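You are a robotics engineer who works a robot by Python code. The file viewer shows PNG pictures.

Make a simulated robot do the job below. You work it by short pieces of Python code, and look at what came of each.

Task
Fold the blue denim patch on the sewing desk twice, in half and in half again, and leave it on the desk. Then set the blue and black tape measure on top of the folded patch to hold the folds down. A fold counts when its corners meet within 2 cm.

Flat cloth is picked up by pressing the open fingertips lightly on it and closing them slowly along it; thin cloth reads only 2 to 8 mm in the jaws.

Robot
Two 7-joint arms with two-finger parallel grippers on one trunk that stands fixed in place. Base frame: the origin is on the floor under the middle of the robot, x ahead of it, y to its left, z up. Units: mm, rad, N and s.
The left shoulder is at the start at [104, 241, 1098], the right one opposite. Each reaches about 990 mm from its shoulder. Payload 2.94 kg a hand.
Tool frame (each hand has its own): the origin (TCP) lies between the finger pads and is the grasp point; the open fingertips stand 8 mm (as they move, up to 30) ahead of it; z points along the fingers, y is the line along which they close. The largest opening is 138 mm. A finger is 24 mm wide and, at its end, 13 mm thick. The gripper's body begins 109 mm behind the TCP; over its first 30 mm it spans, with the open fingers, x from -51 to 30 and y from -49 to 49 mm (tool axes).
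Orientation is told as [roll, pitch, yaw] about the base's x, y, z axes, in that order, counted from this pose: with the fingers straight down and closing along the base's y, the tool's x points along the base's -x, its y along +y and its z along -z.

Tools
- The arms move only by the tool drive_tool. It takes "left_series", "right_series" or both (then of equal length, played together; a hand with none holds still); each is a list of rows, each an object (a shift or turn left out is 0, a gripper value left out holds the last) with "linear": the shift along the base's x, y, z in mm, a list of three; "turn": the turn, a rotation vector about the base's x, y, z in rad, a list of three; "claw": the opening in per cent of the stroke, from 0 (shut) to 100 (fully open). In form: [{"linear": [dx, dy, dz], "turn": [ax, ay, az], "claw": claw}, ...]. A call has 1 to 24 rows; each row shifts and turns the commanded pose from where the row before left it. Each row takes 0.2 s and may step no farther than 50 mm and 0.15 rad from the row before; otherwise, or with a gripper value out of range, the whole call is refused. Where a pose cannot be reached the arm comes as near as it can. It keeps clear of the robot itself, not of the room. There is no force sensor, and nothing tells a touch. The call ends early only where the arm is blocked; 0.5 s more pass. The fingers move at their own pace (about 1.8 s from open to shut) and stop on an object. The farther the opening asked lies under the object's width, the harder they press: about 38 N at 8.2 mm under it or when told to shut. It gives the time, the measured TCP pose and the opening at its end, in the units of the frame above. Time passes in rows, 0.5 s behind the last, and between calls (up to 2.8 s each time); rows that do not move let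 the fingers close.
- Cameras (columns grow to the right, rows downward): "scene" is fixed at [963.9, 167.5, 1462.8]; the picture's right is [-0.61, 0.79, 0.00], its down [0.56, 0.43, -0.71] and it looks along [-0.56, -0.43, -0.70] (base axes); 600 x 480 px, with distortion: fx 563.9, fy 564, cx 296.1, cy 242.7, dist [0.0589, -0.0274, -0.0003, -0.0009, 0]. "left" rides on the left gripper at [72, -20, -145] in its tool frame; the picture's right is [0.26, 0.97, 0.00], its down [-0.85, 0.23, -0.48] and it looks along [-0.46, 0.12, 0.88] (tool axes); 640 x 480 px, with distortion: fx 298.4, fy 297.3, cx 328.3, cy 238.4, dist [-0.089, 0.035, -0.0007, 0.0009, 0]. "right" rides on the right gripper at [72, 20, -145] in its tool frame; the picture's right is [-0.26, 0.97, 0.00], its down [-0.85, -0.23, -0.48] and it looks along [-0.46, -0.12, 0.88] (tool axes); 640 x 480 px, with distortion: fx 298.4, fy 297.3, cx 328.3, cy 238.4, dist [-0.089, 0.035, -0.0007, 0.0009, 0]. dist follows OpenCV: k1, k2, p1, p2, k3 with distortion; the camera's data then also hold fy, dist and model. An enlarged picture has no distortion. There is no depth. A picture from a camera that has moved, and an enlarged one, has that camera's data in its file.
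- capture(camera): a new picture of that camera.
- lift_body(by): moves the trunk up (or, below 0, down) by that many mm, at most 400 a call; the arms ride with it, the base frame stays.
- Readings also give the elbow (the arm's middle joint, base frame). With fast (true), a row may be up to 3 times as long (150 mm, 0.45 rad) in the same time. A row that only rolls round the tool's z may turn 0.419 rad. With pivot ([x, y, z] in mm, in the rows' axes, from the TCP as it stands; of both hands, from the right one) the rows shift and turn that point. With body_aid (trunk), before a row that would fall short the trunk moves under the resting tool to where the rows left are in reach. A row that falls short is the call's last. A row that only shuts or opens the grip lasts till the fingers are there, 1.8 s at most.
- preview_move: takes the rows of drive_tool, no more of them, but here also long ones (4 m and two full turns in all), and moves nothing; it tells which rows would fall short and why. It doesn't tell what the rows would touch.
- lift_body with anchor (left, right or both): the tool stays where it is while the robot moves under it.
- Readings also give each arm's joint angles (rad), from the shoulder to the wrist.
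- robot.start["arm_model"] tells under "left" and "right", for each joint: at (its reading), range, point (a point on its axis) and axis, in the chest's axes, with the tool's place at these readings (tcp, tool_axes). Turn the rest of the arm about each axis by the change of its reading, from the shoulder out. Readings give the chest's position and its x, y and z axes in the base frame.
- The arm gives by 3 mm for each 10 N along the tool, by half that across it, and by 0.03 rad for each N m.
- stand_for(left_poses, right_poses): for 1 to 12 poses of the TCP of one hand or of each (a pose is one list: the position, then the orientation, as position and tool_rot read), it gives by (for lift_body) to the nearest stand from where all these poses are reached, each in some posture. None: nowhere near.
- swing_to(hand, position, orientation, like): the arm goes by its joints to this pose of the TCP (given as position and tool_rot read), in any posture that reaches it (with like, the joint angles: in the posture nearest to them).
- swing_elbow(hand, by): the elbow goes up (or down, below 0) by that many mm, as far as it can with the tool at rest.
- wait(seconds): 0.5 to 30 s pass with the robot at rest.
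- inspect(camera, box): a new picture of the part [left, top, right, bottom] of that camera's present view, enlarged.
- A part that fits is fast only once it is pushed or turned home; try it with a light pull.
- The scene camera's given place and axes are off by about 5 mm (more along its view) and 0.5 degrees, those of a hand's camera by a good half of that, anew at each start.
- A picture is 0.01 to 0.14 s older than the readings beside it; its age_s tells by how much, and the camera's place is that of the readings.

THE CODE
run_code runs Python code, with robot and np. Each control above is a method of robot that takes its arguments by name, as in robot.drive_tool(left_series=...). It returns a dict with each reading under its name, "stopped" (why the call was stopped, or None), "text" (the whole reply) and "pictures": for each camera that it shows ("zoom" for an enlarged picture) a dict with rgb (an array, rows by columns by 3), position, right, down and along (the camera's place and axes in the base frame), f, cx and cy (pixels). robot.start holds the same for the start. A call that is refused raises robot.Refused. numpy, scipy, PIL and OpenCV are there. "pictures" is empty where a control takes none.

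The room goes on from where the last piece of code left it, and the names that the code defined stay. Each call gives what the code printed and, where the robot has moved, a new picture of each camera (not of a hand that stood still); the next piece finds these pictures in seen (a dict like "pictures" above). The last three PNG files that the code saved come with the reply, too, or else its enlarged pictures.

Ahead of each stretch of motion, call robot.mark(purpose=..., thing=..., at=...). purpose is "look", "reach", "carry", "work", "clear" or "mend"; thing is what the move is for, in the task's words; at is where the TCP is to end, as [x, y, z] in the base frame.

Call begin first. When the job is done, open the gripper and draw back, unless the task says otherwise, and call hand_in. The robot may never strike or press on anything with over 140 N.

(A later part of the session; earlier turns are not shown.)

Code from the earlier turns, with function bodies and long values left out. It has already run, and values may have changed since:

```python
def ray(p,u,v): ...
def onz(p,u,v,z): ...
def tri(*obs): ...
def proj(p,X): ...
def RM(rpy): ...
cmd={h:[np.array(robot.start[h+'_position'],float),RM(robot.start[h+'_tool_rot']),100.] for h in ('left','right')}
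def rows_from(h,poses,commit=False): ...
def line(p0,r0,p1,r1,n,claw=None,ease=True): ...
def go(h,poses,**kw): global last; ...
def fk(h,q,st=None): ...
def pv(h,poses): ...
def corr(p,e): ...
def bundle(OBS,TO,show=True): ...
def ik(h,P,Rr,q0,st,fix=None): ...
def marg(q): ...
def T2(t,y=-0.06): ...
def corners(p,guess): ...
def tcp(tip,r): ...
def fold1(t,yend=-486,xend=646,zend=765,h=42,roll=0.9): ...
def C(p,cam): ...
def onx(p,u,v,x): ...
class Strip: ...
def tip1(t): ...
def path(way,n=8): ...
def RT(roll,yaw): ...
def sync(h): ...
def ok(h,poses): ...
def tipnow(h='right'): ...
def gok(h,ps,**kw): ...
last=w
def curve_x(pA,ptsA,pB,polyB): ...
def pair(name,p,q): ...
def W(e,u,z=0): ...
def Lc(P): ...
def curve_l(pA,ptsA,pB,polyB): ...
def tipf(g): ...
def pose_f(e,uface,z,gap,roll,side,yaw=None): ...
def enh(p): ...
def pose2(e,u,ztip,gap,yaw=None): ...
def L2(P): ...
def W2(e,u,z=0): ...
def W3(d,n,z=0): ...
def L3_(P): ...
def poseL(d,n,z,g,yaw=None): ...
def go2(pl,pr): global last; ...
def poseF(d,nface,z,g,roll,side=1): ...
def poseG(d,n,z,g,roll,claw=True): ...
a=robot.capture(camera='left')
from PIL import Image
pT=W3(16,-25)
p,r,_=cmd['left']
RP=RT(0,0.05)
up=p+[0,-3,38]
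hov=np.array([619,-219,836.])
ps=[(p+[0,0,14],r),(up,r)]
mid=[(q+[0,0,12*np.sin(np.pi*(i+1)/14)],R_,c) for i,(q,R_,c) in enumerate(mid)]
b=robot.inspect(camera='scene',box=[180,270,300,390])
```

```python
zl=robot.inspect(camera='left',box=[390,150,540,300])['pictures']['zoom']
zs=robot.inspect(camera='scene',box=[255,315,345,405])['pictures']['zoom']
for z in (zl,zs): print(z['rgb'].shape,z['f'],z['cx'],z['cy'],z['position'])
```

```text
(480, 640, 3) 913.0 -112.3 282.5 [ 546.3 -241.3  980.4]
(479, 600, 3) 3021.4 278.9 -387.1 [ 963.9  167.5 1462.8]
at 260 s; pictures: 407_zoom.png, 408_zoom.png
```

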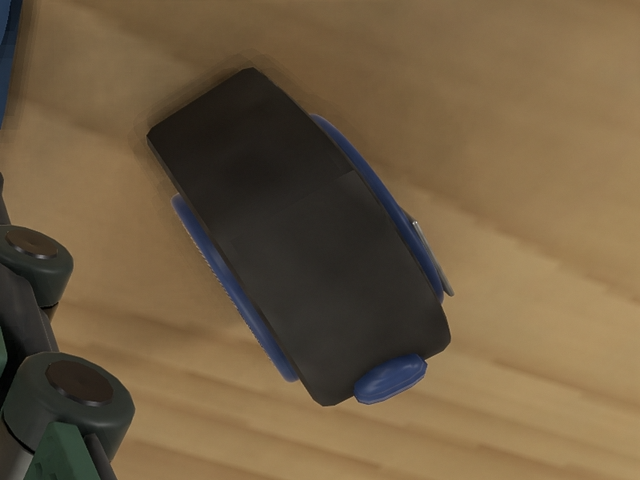

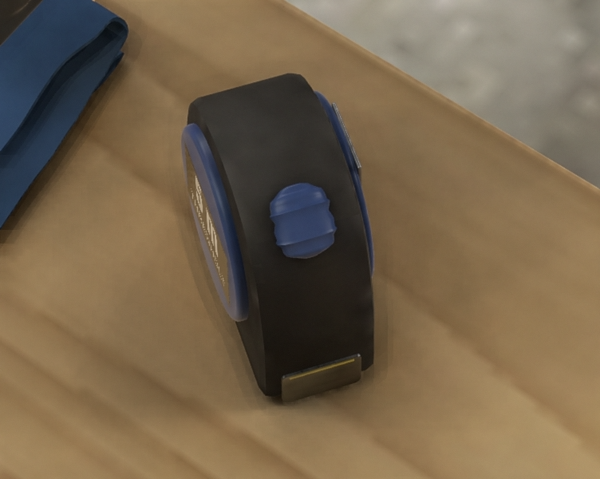

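```python
L=C(zl,'left'); S=C(zs,'scene')
f1=onz(S,269,398,751); f2=onz(S,373,368,751)
r1=onz(L,147,137,752); r2=onz(L,252,67,752)
for q in (f1,f2,r1,r2): print(np.round(q,1))
print(np.linalg.norm(f1-f2),np.linalg.norm(r1-r2))
fm=(f1+f2)/2; rm=(r1+r2)/2
print(fm,rm,np.linalg.norm(fm-rm),np.arctan2(*(fm-rm)[[1,0]]),(fm+rm)/2)
print(np.arctan2(*(f2-f1)[[1,0]])-np.pi/2,np.arctan2(*(r2-r1)[[1,0]])-np.pi/2)
print('button',tri((S,302,215),(L,392,378)))
print('clip',tri((S,337,107),(L,416,222)), tri((S,360,168),(L,452,294)))
print(last['text'][:900])
```

```text
[638.6 -92.4 751. ]
[614.7 -75.8 751. ]
[ 602.8 -149.   752. ]
[ 577.7 -132.   752. ]
29.101305053829197 30.331166262871445
[626.65 -84.1  751.  ] [ 590.25 -140.48  752.  ] 67.10916796662434 0.9975348680157224 [ 608.45 -112.29  751.5 ]
0.9627729397164884 0.9752022785807153
button (array([621.32, -95.6 , 812.53]), [0.9, 0.9])
clip (array([ 587.38, -109.84,  809.09]), [1.0, 1.0]) (array([599.53, -93.33, 809.86]), [1.0, 1.0])
time_s: 260.4
left_position: [617.4, -218.0, 835.2]
left_tool_rot: [0.002, -0.003, 0.051]
left_finger_gap: 25.7
left_joint angles: [1.834, 0.026, -1.311, 0.623, -1.531, 1.543, -2.129]
left_elbow: [445.9, 87.1, 1099.4]
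right_position: [502.0, -419.6, 928.6]
right_tool_rot: [0.244, 0.0, -0.005]
right_finger_gap: 138.0
right_joint angles: [0.7, 1.749, -0.319, 2.058, 2.03, -1.504, 0.634]
right_elbow: [168.4, -609.6, 1156.9]
left joints allow a turn about the tool's z of: [0.873, -5.061]
trunk travel left (down, up): [-252.0, 482.0]
chest position: [59.7, -1.1, 1079.2]
chest axes: [[0.9864, 0.0001, -0.1646], [0.0, 1.0, 0.0009], [0.1646, -0.0009, 0.9864]]
at 260 s; pictures: none, as the robot has not moved
```

```python
robot.mark(purpose='mend',thing='blue and black tape measure',at=[609,-114,797])
p,r,_=cmd['left']
YT2=0.975; RG=RT(0,YT2); G=np.array([609.3,-113.8,797.])
cl=68/1.38
fr=[(0.03,852),(0.13,863),(0.30,869),(0.50,871),(0.70,871),(0.87,868),(0.97,862),(1,852),(1,836),(1,818),(1,804),(1,797)]
yw=[0.11,0.24,0.38,0.52,0.66,0.80,0.92,YT2,YT2,YT2,YT2,YT2]
ps=[(np.r_[p[:2]+(G[:2]-p[:2])*f,z],RT(0,y),cl) for (f,z),y in zip(fr,yw)]
gok('left',ps)
zl=robot.inspect(camera='left',box=[200,110,440,330])['pictures']['zoom']
zs=robot.inspect(camera='scene',box=[240,300,360,410])['pictures']['zoom']
```

```text
stopped None | cmd [ 609.3 -113.8  797. ] [0.0, 0.0, 0.975] | meas [608.8, -110.4, 796.9] [-0.002, -0.002, 0.973] gap 67.7
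at 263 s; pictures: scene, left, 411_zoom.png, 412_zoom.png
```

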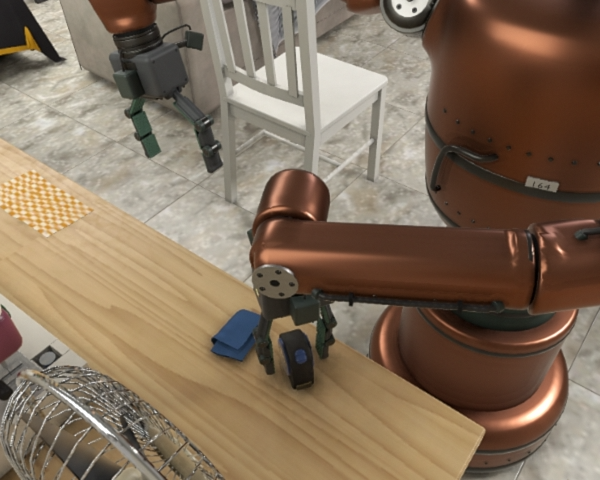

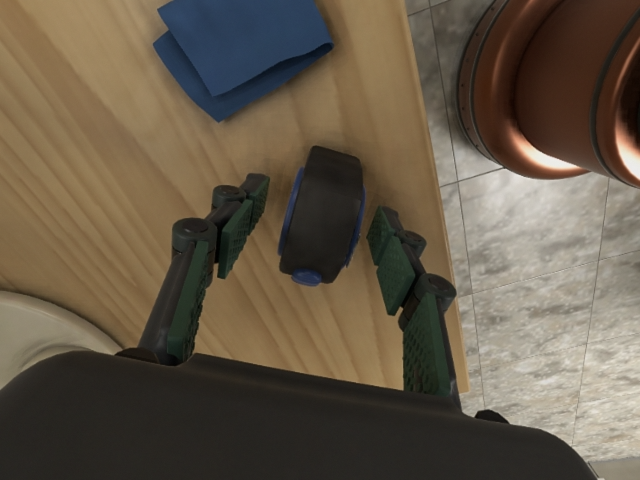

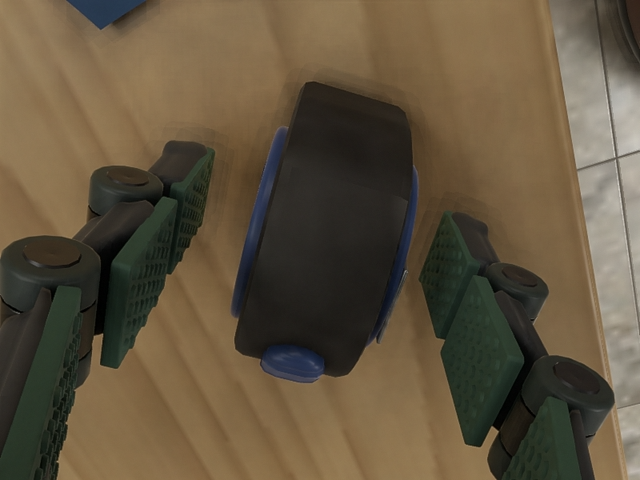

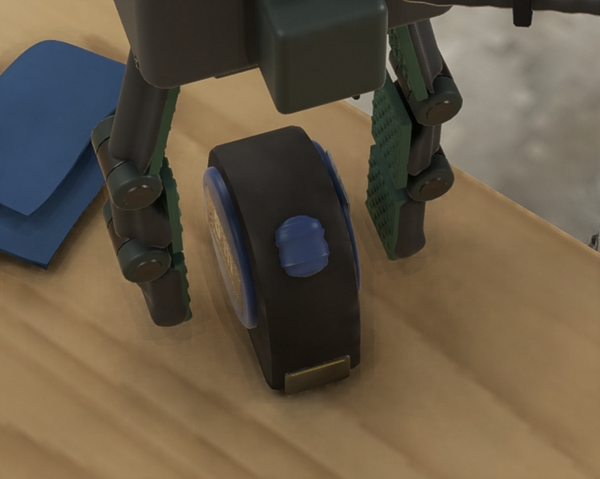

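```python
p,r,_=cmd['left']
go('left',[(p,r,0),(p,r,0)])
z1=robot.capture(camera='left')['pictures']['left']
g0=last['left_finger_gap']
if g0>24:
    robot.mark(purpose='carry',thing='blue and black tape measure',at=[619,-215,803])
    go('left',[(p+[0,0,8],r,0),(p+[0,-1,22],r,0),(p+[0,-3,34],r,0)])
    z2=robot.capture(camera='left')['pictures']['left']
    Image.fromarray(np.hstack([z1['rgb'][100:340,200:440],z2['rgb'][100:340,200:440]])).resize((1200,600)).save('cmp.png')
    zs=robot.inspect(camera='scene',box=[240,290,360,410])['pictures']['zoom']
    Image.fromarray(zs['rgb']).save('s1.png')
```

```text
stopped None | cmd [ 609.3 -113.8  797. ] [0.0, 0.0, 0.975] | meas [608.3, -111.9, 798.0] [0.0, -0.003, 0.972] gap 32.1
stopped None | cmd [ 609.3 -116.8  831. ] [0.0, 0.0, 0.975] | meas [610.0, -114.1, 830.3] [0.0, -0.003, 0.973] gap 32.1
at 266 s; pictures: scene, left, cmp.png, s1.png
```

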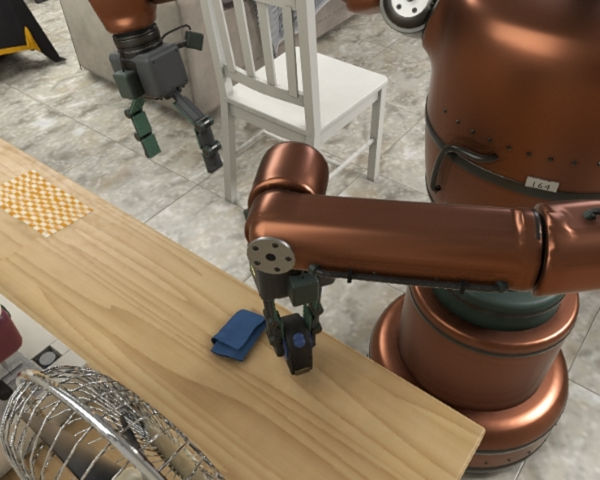

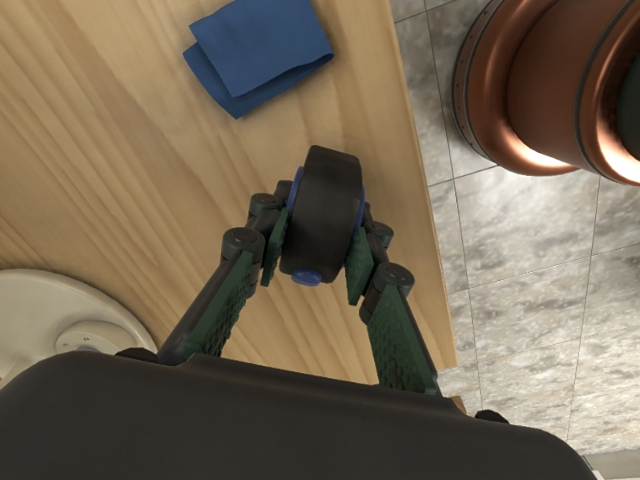

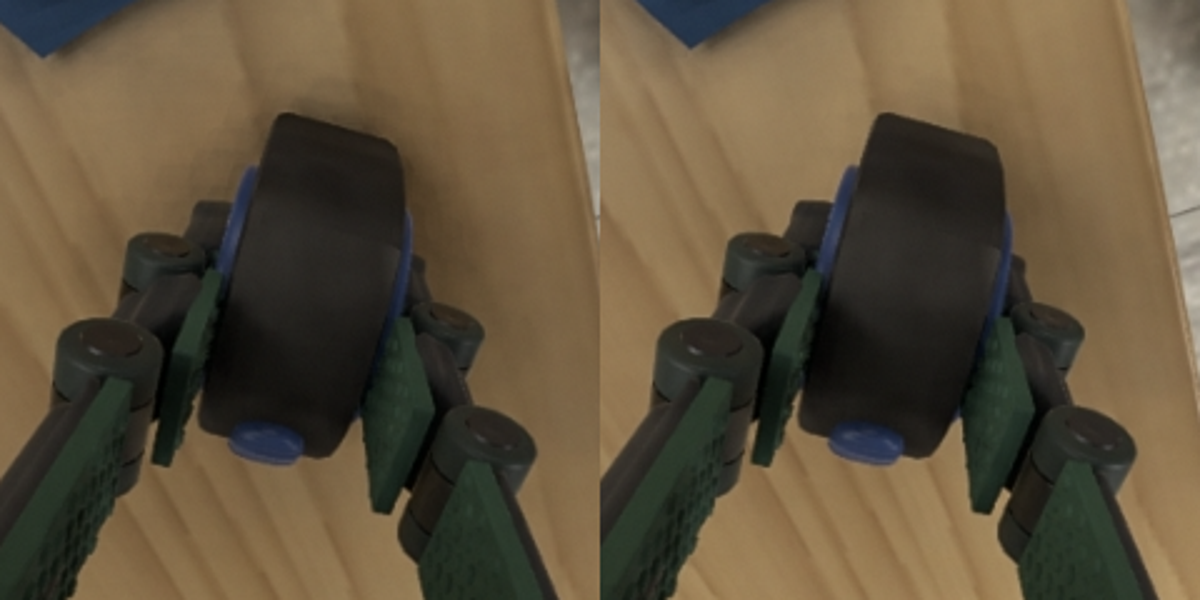

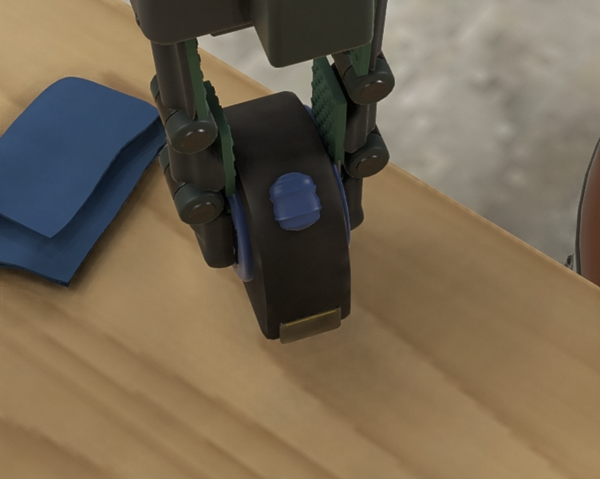

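```python
p,r,_=cmd['left']
RP=RT(0,0.05)
hov=np.array([620.3,-218,826.])
mid=line(p,r,hov,RP,10,0)
mid=[(q+[0,0,7*np.sin(np.pi*(i+1)/10)],R_,c) for i,(q,R_,c) in enumerate(mid)]
gok('left',mid)
zl=robot.inspect(camera='left',box=[220,90,420,300])['pictures']['zoom']
zs=robot.inspect(camera='scene',box=[185,275,295,385])['pictures']['zoom']
```

```text
stopped None | cmd [ 620.3 -218.   826. ] [0.0, 0.0, 0.05] | meas [618.9, -215.9, 822.9] [-0.002, -0.002, 0.046] gap 32.1
at 269 s; pictures: scene, left, 422_zoom.png, 423_zoom.png
```

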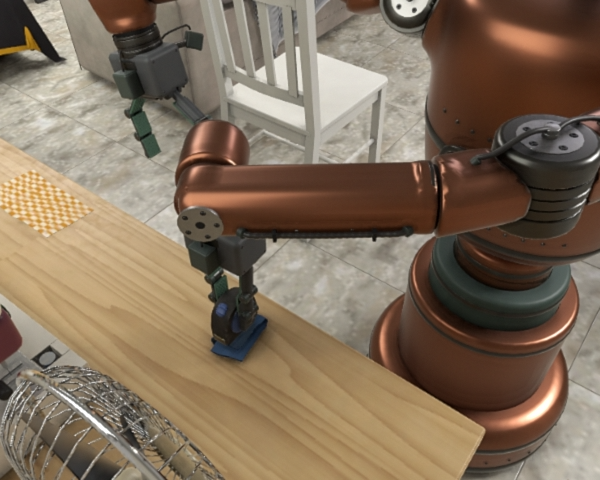

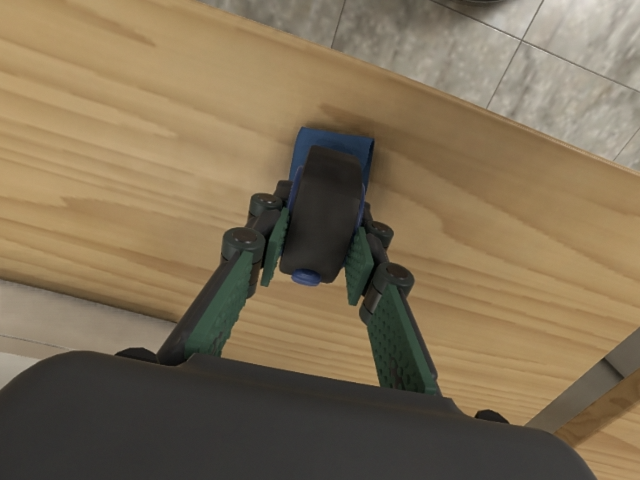

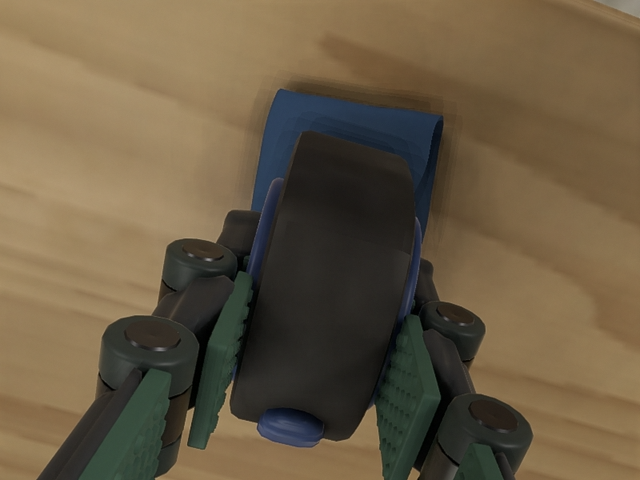

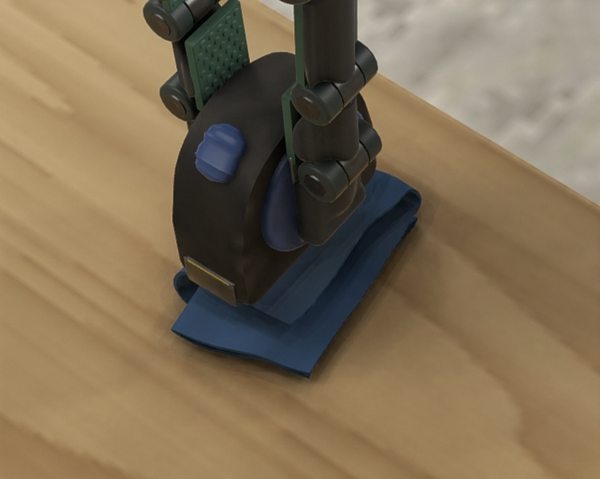

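```python
S=C(zs,'scene')
print(onz(S,243,305,775.4),onz(S,183,277,775.4))
p,r,_=cmd['left']
ps=[(np.array([620.3,-218,819.]),r,0),(np.array([620.4,-217.4,813.5]),r,0),(np.array([620.6,-216.3,809.5]),r,0),(np.array([620.8,-215.2,806.8]),r,0),(np.array([620.8,-214.7,805.5]),r,0)]
gok('left',ps)
zl=robot.inspect(camera='left',box=[220,90,420,300])['pictures']['zoom']
zs=robot.inspect(camera='scene',box=[190,285,290,375])['pictures']['zoom']
```

```text
[ 651.27 -206.08  775.4 ] [ 655.12 -229.91  775.4 ]
stopped None | cmd [ 620.8 -214.7  805.5] [0.0, 0.0, 0.05] | meas [621.0, -212.4, 804.4] [-0.005, -0.002, 0.048] gap 32.1
at 270 s; pictures: scene, left, 427_zoom.png, 428_zoom.png
```

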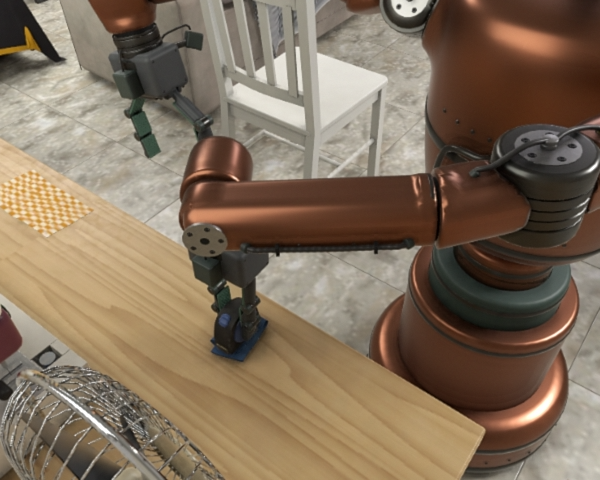

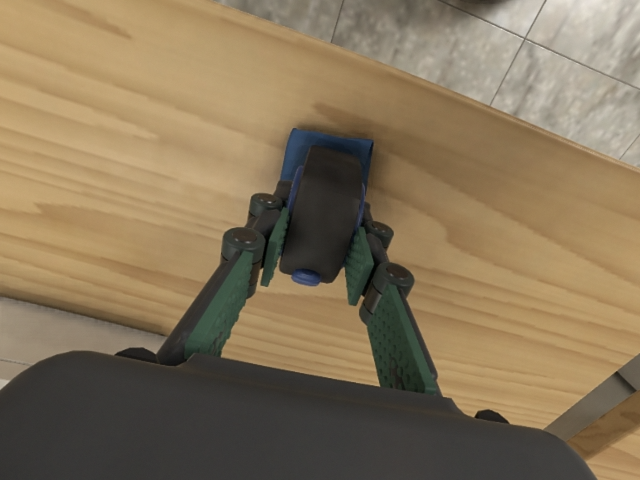

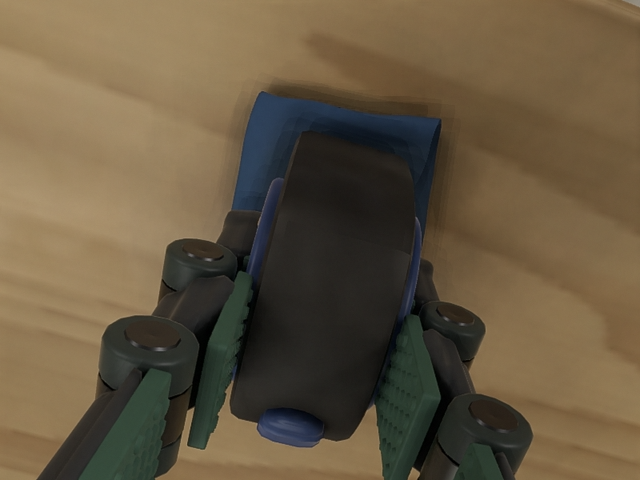

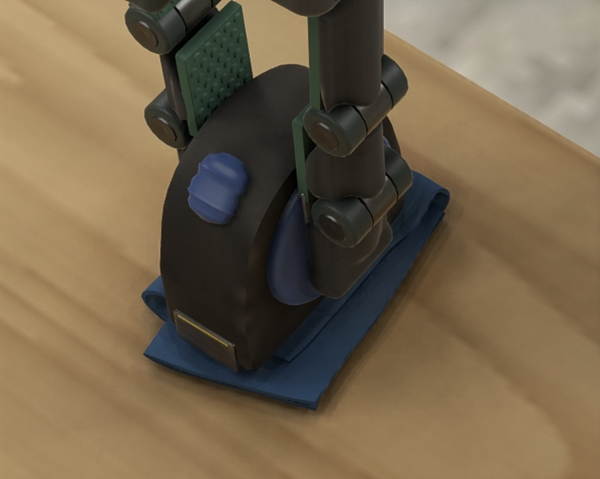

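```python
zz=robot.inspect(camera='scene',box=[205,330,265,370])['pictures']['zoom']
S=C(zs,'scene')
for z in (756,759,762): print(z,'C',onz(S,290,360,z))
for z in (752,755): print(z,'D',onz(S,317,403,z),'A',onz(S,316,409,z))
print('base corner',onz(S,250,371,757))
```

```text
756 C [ 642.35 -194.23  756.  ]
759 C [ 643.73 -192.7   759.  ]
762 C [ 645.1  -191.17  762.  ]
752 D [ 646.57 -180.96  752.  ] A [ 648.2 -179.9  752. ]
755 D [ 647.92 -179.49  755.  ] A [ 649.54 -178.44  755.  ]
base corner [ 652.22 -200.16  757.  ]
at 270 s; pictures: 430_zoom.png
```

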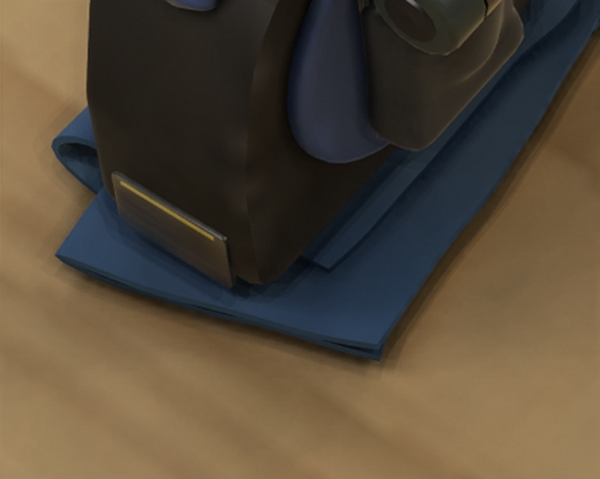

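```python
p,r,_=cmd['left']
robot.mark(purpose='clear',thing='blue and black tape measure',at=[560,-120,930])
q=p+[0,0,-1.5]
go('left',[(q,r,0),(q,r,40),(q,r,40)])
zl=robot.inspect(camera='left',box=[220,90,420,300])['pictures']['zoom']
zs=robot.inspect(camera='scene',box=[190,285,290,375])['pictures']['zoom']
```

```text
stopped None | cmd [ 620.8 -214.7  804. ] [0.0, 0.0, 0.05] | meas [619.9, -213.2, 803.8] [-0.005, -0.002, 0.048] gap 55.3
at 271 s; pictures: scene, left, 432_zoom.png, 433_zoom.png
```

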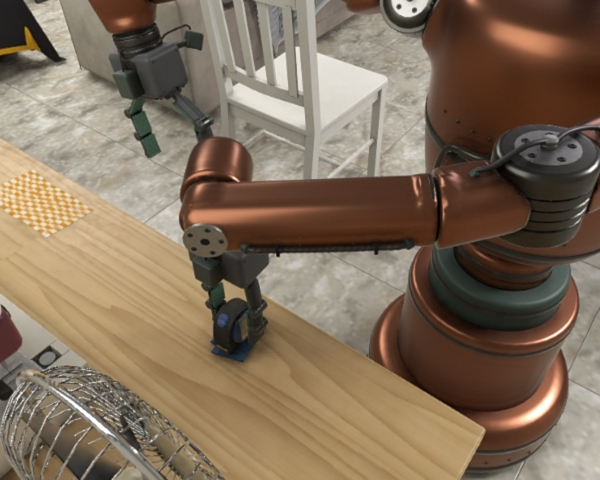

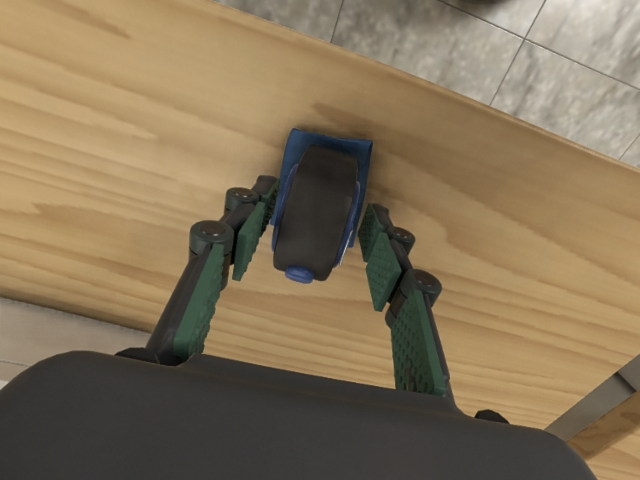

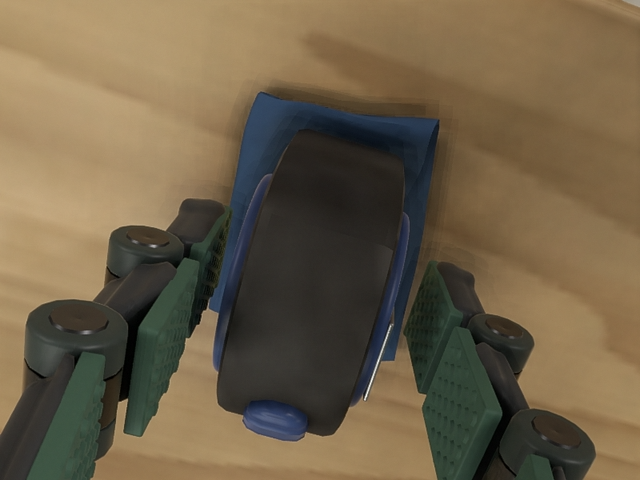

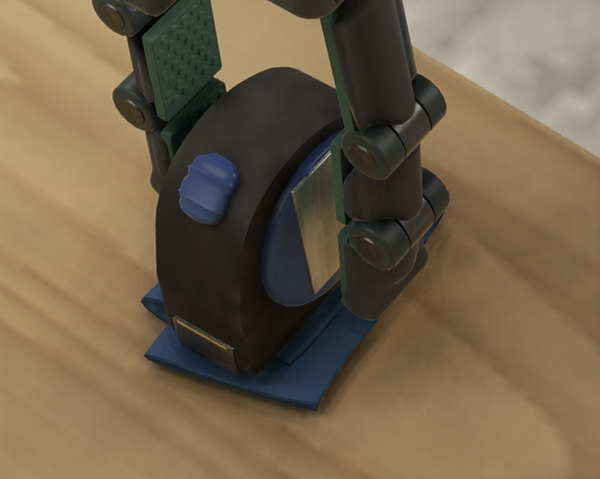

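```python
zl2=robot.inspect(camera='left',box=[220,90,420,300])['pictures']['zoom']
zs2=robot.inspect(camera='scene',box=[190,285,290,375])['pictures']['zoom']
print(np.abs(zl2['rgb'].astype(int)-zl['rgb']).mean())
```

```text
13.609163411458333
at 271 s; pictures: 435_zoom.png, 436_zoom.png
```

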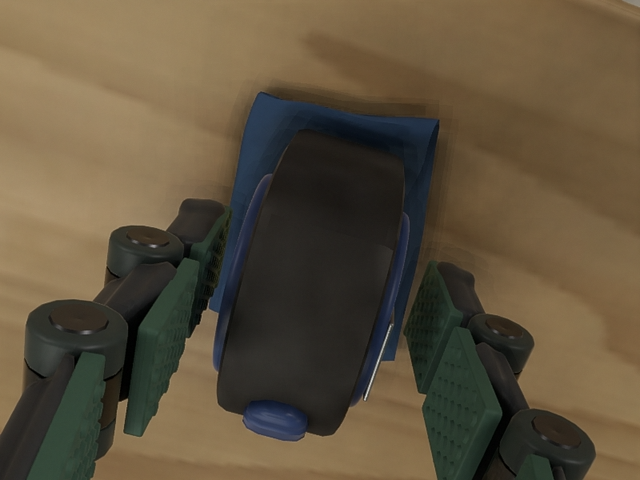

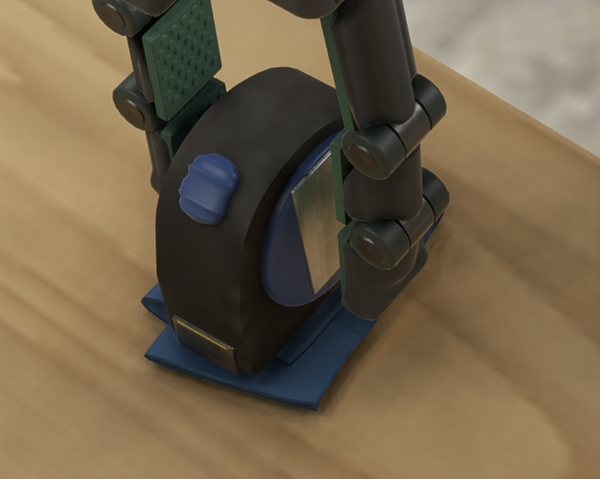

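```python
p,r,_=cmd['left']
robot.mark(purpose='clear',thing='blue and black tape measure',at=[540,-90,915])
ps=[(p+[0,-1,8],r,60),(p+[0,-1,28],r,80),(p+[0,0,54],r,100),(p+[-4,6,78],r,100)]
E_=np.array([540,-90,915.])
a=ps[-1][0]
for f,z in [(0.15,897),(0.38,907),(0.62,912),(0.83,914),(0.95,915),(1,915)]:
    ps.append((np.r_[a[:2]+(E_[:2]-a[:2])*f,z],r,100))
gok('left',ps)
zs=robot.inspect(camera='scene',box=[190,285,290,375])['pictures']['zoom']
pl=robot.capture(camera='left')['pictures']['left']
u,v=proj(C(pl,'left'),[620,-212,775]); print(u,v)
zl=robot.inspect(camera='left',box=[int(max(0,u-80)),int(v-75),int(max(0,u-80)+160),int(v+75)])['pictures']['zoom']
```

```text
stopped None | cmd [540. -90. 915.] [0.0, 0.0, 0.05] | meas [538.9, -89.4, 914.5] [-0.005, -0.004, 0.048] gap 137.5
189.821680837457 202.5849836512615
at 274 s; pictures: scene, left, 439_zoom.png, 441_zoom.png
```

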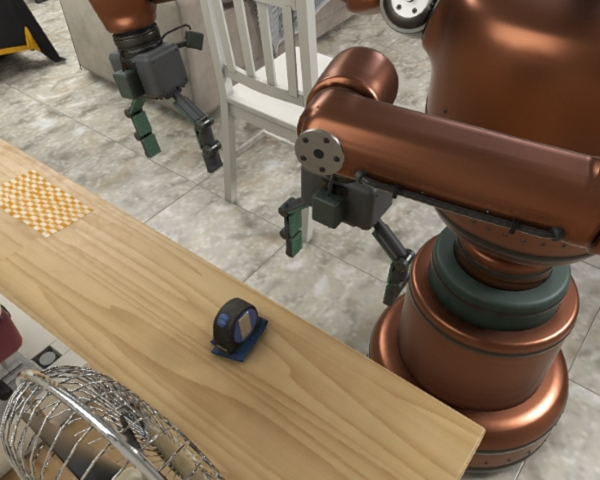

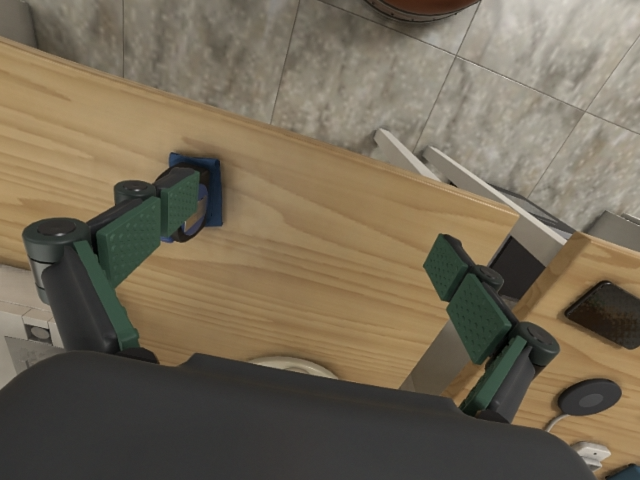

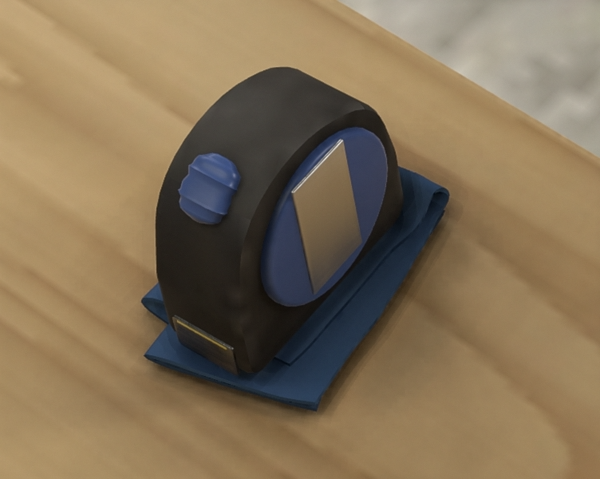

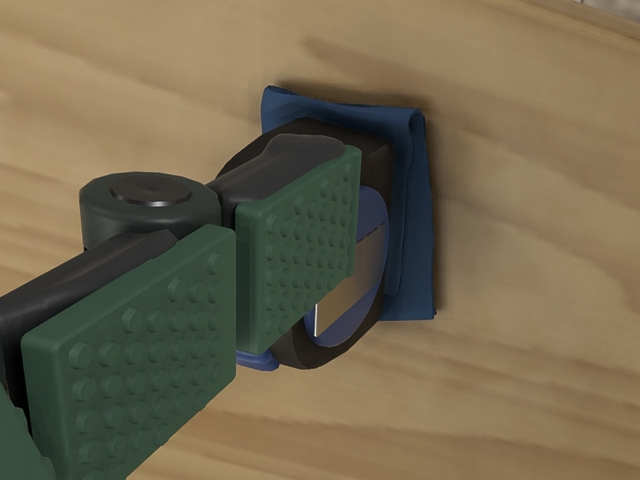

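```python
S=C(zs,'scene'); L=C(zl,'left')
Cc=tri((S,290,362),(L,401,294)); D=tri((S,317,404),(L,432,319)); A=tri((S,316,409),(L,437,316))
print(Cc,D,A); print('C-D',np.linalg.norm(Cc[0]-D[0]),'C-A',np.linalg.norm(Cc[0]-A[0]))
robot.wait(seconds=3)
zs3=robot.inspect(camera='scene',box=[190,285,290,375])['pictures']['zoom']
z4=robot.inspect(camera='left',box=[195,190,245,240])['pictures']['zoom']
pr=robot.capture(camera='right')['pictures']['right']
u,v=proj(C(pr,'right'),[620,-212,775]); print(u,v)
try:
    z5=robot.inspect(camera='right',box=[int(min(u+60,640)-120),int(v-55),int(min(u+60,640)),int(v+55)])
except Exception as e: print(e)
```

```text
(array([ 642.49, -193.46,  755.27]), [0.6, 0.6]) (array([ 648.48, -179.71,  755.61]), [0.7, 0.7]) (array([ 648.58, -179.45,  752.85]), [0.0, 0.0])
C-D 15.005183326022353 C-A 15.469322623742203
481.3198784404577 211.58409072721258
at 277 s; pictures: scene, 444_zoom.png, 445_zoom.png, 447_zoom.png
```

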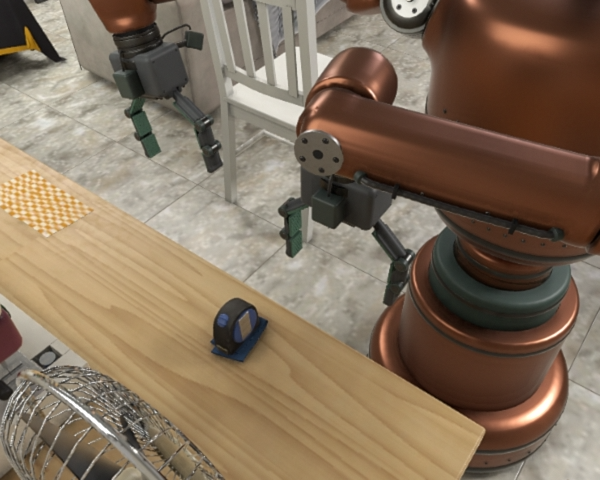

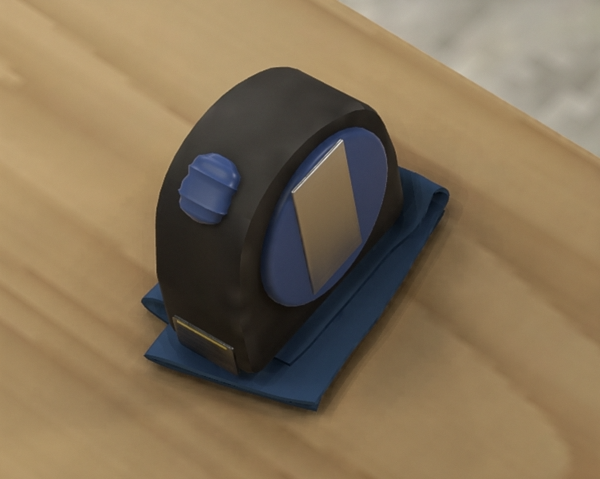

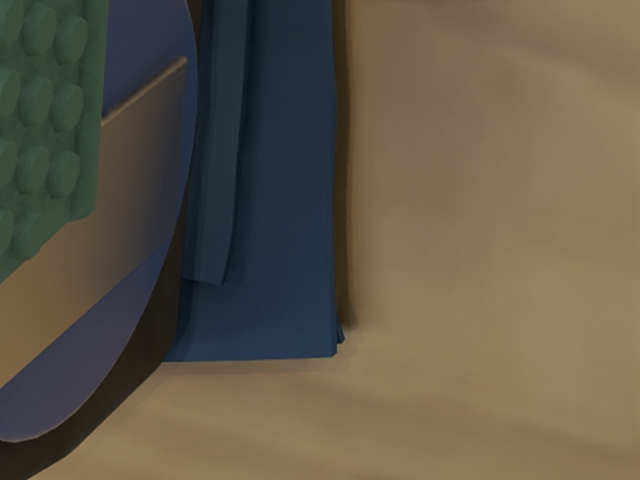

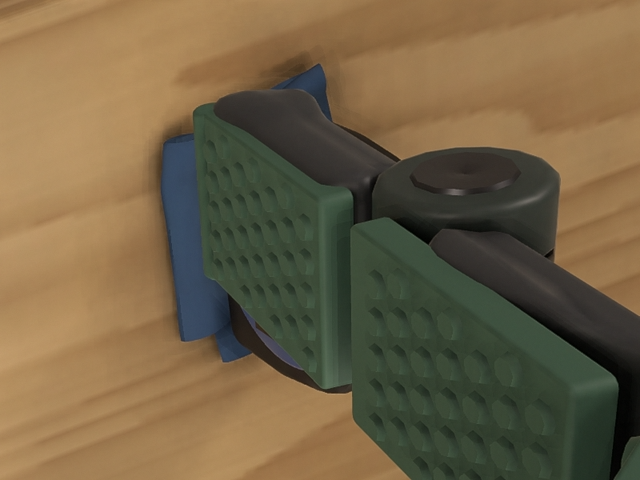

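Request:
hand_in()

```text
Handed in.
```

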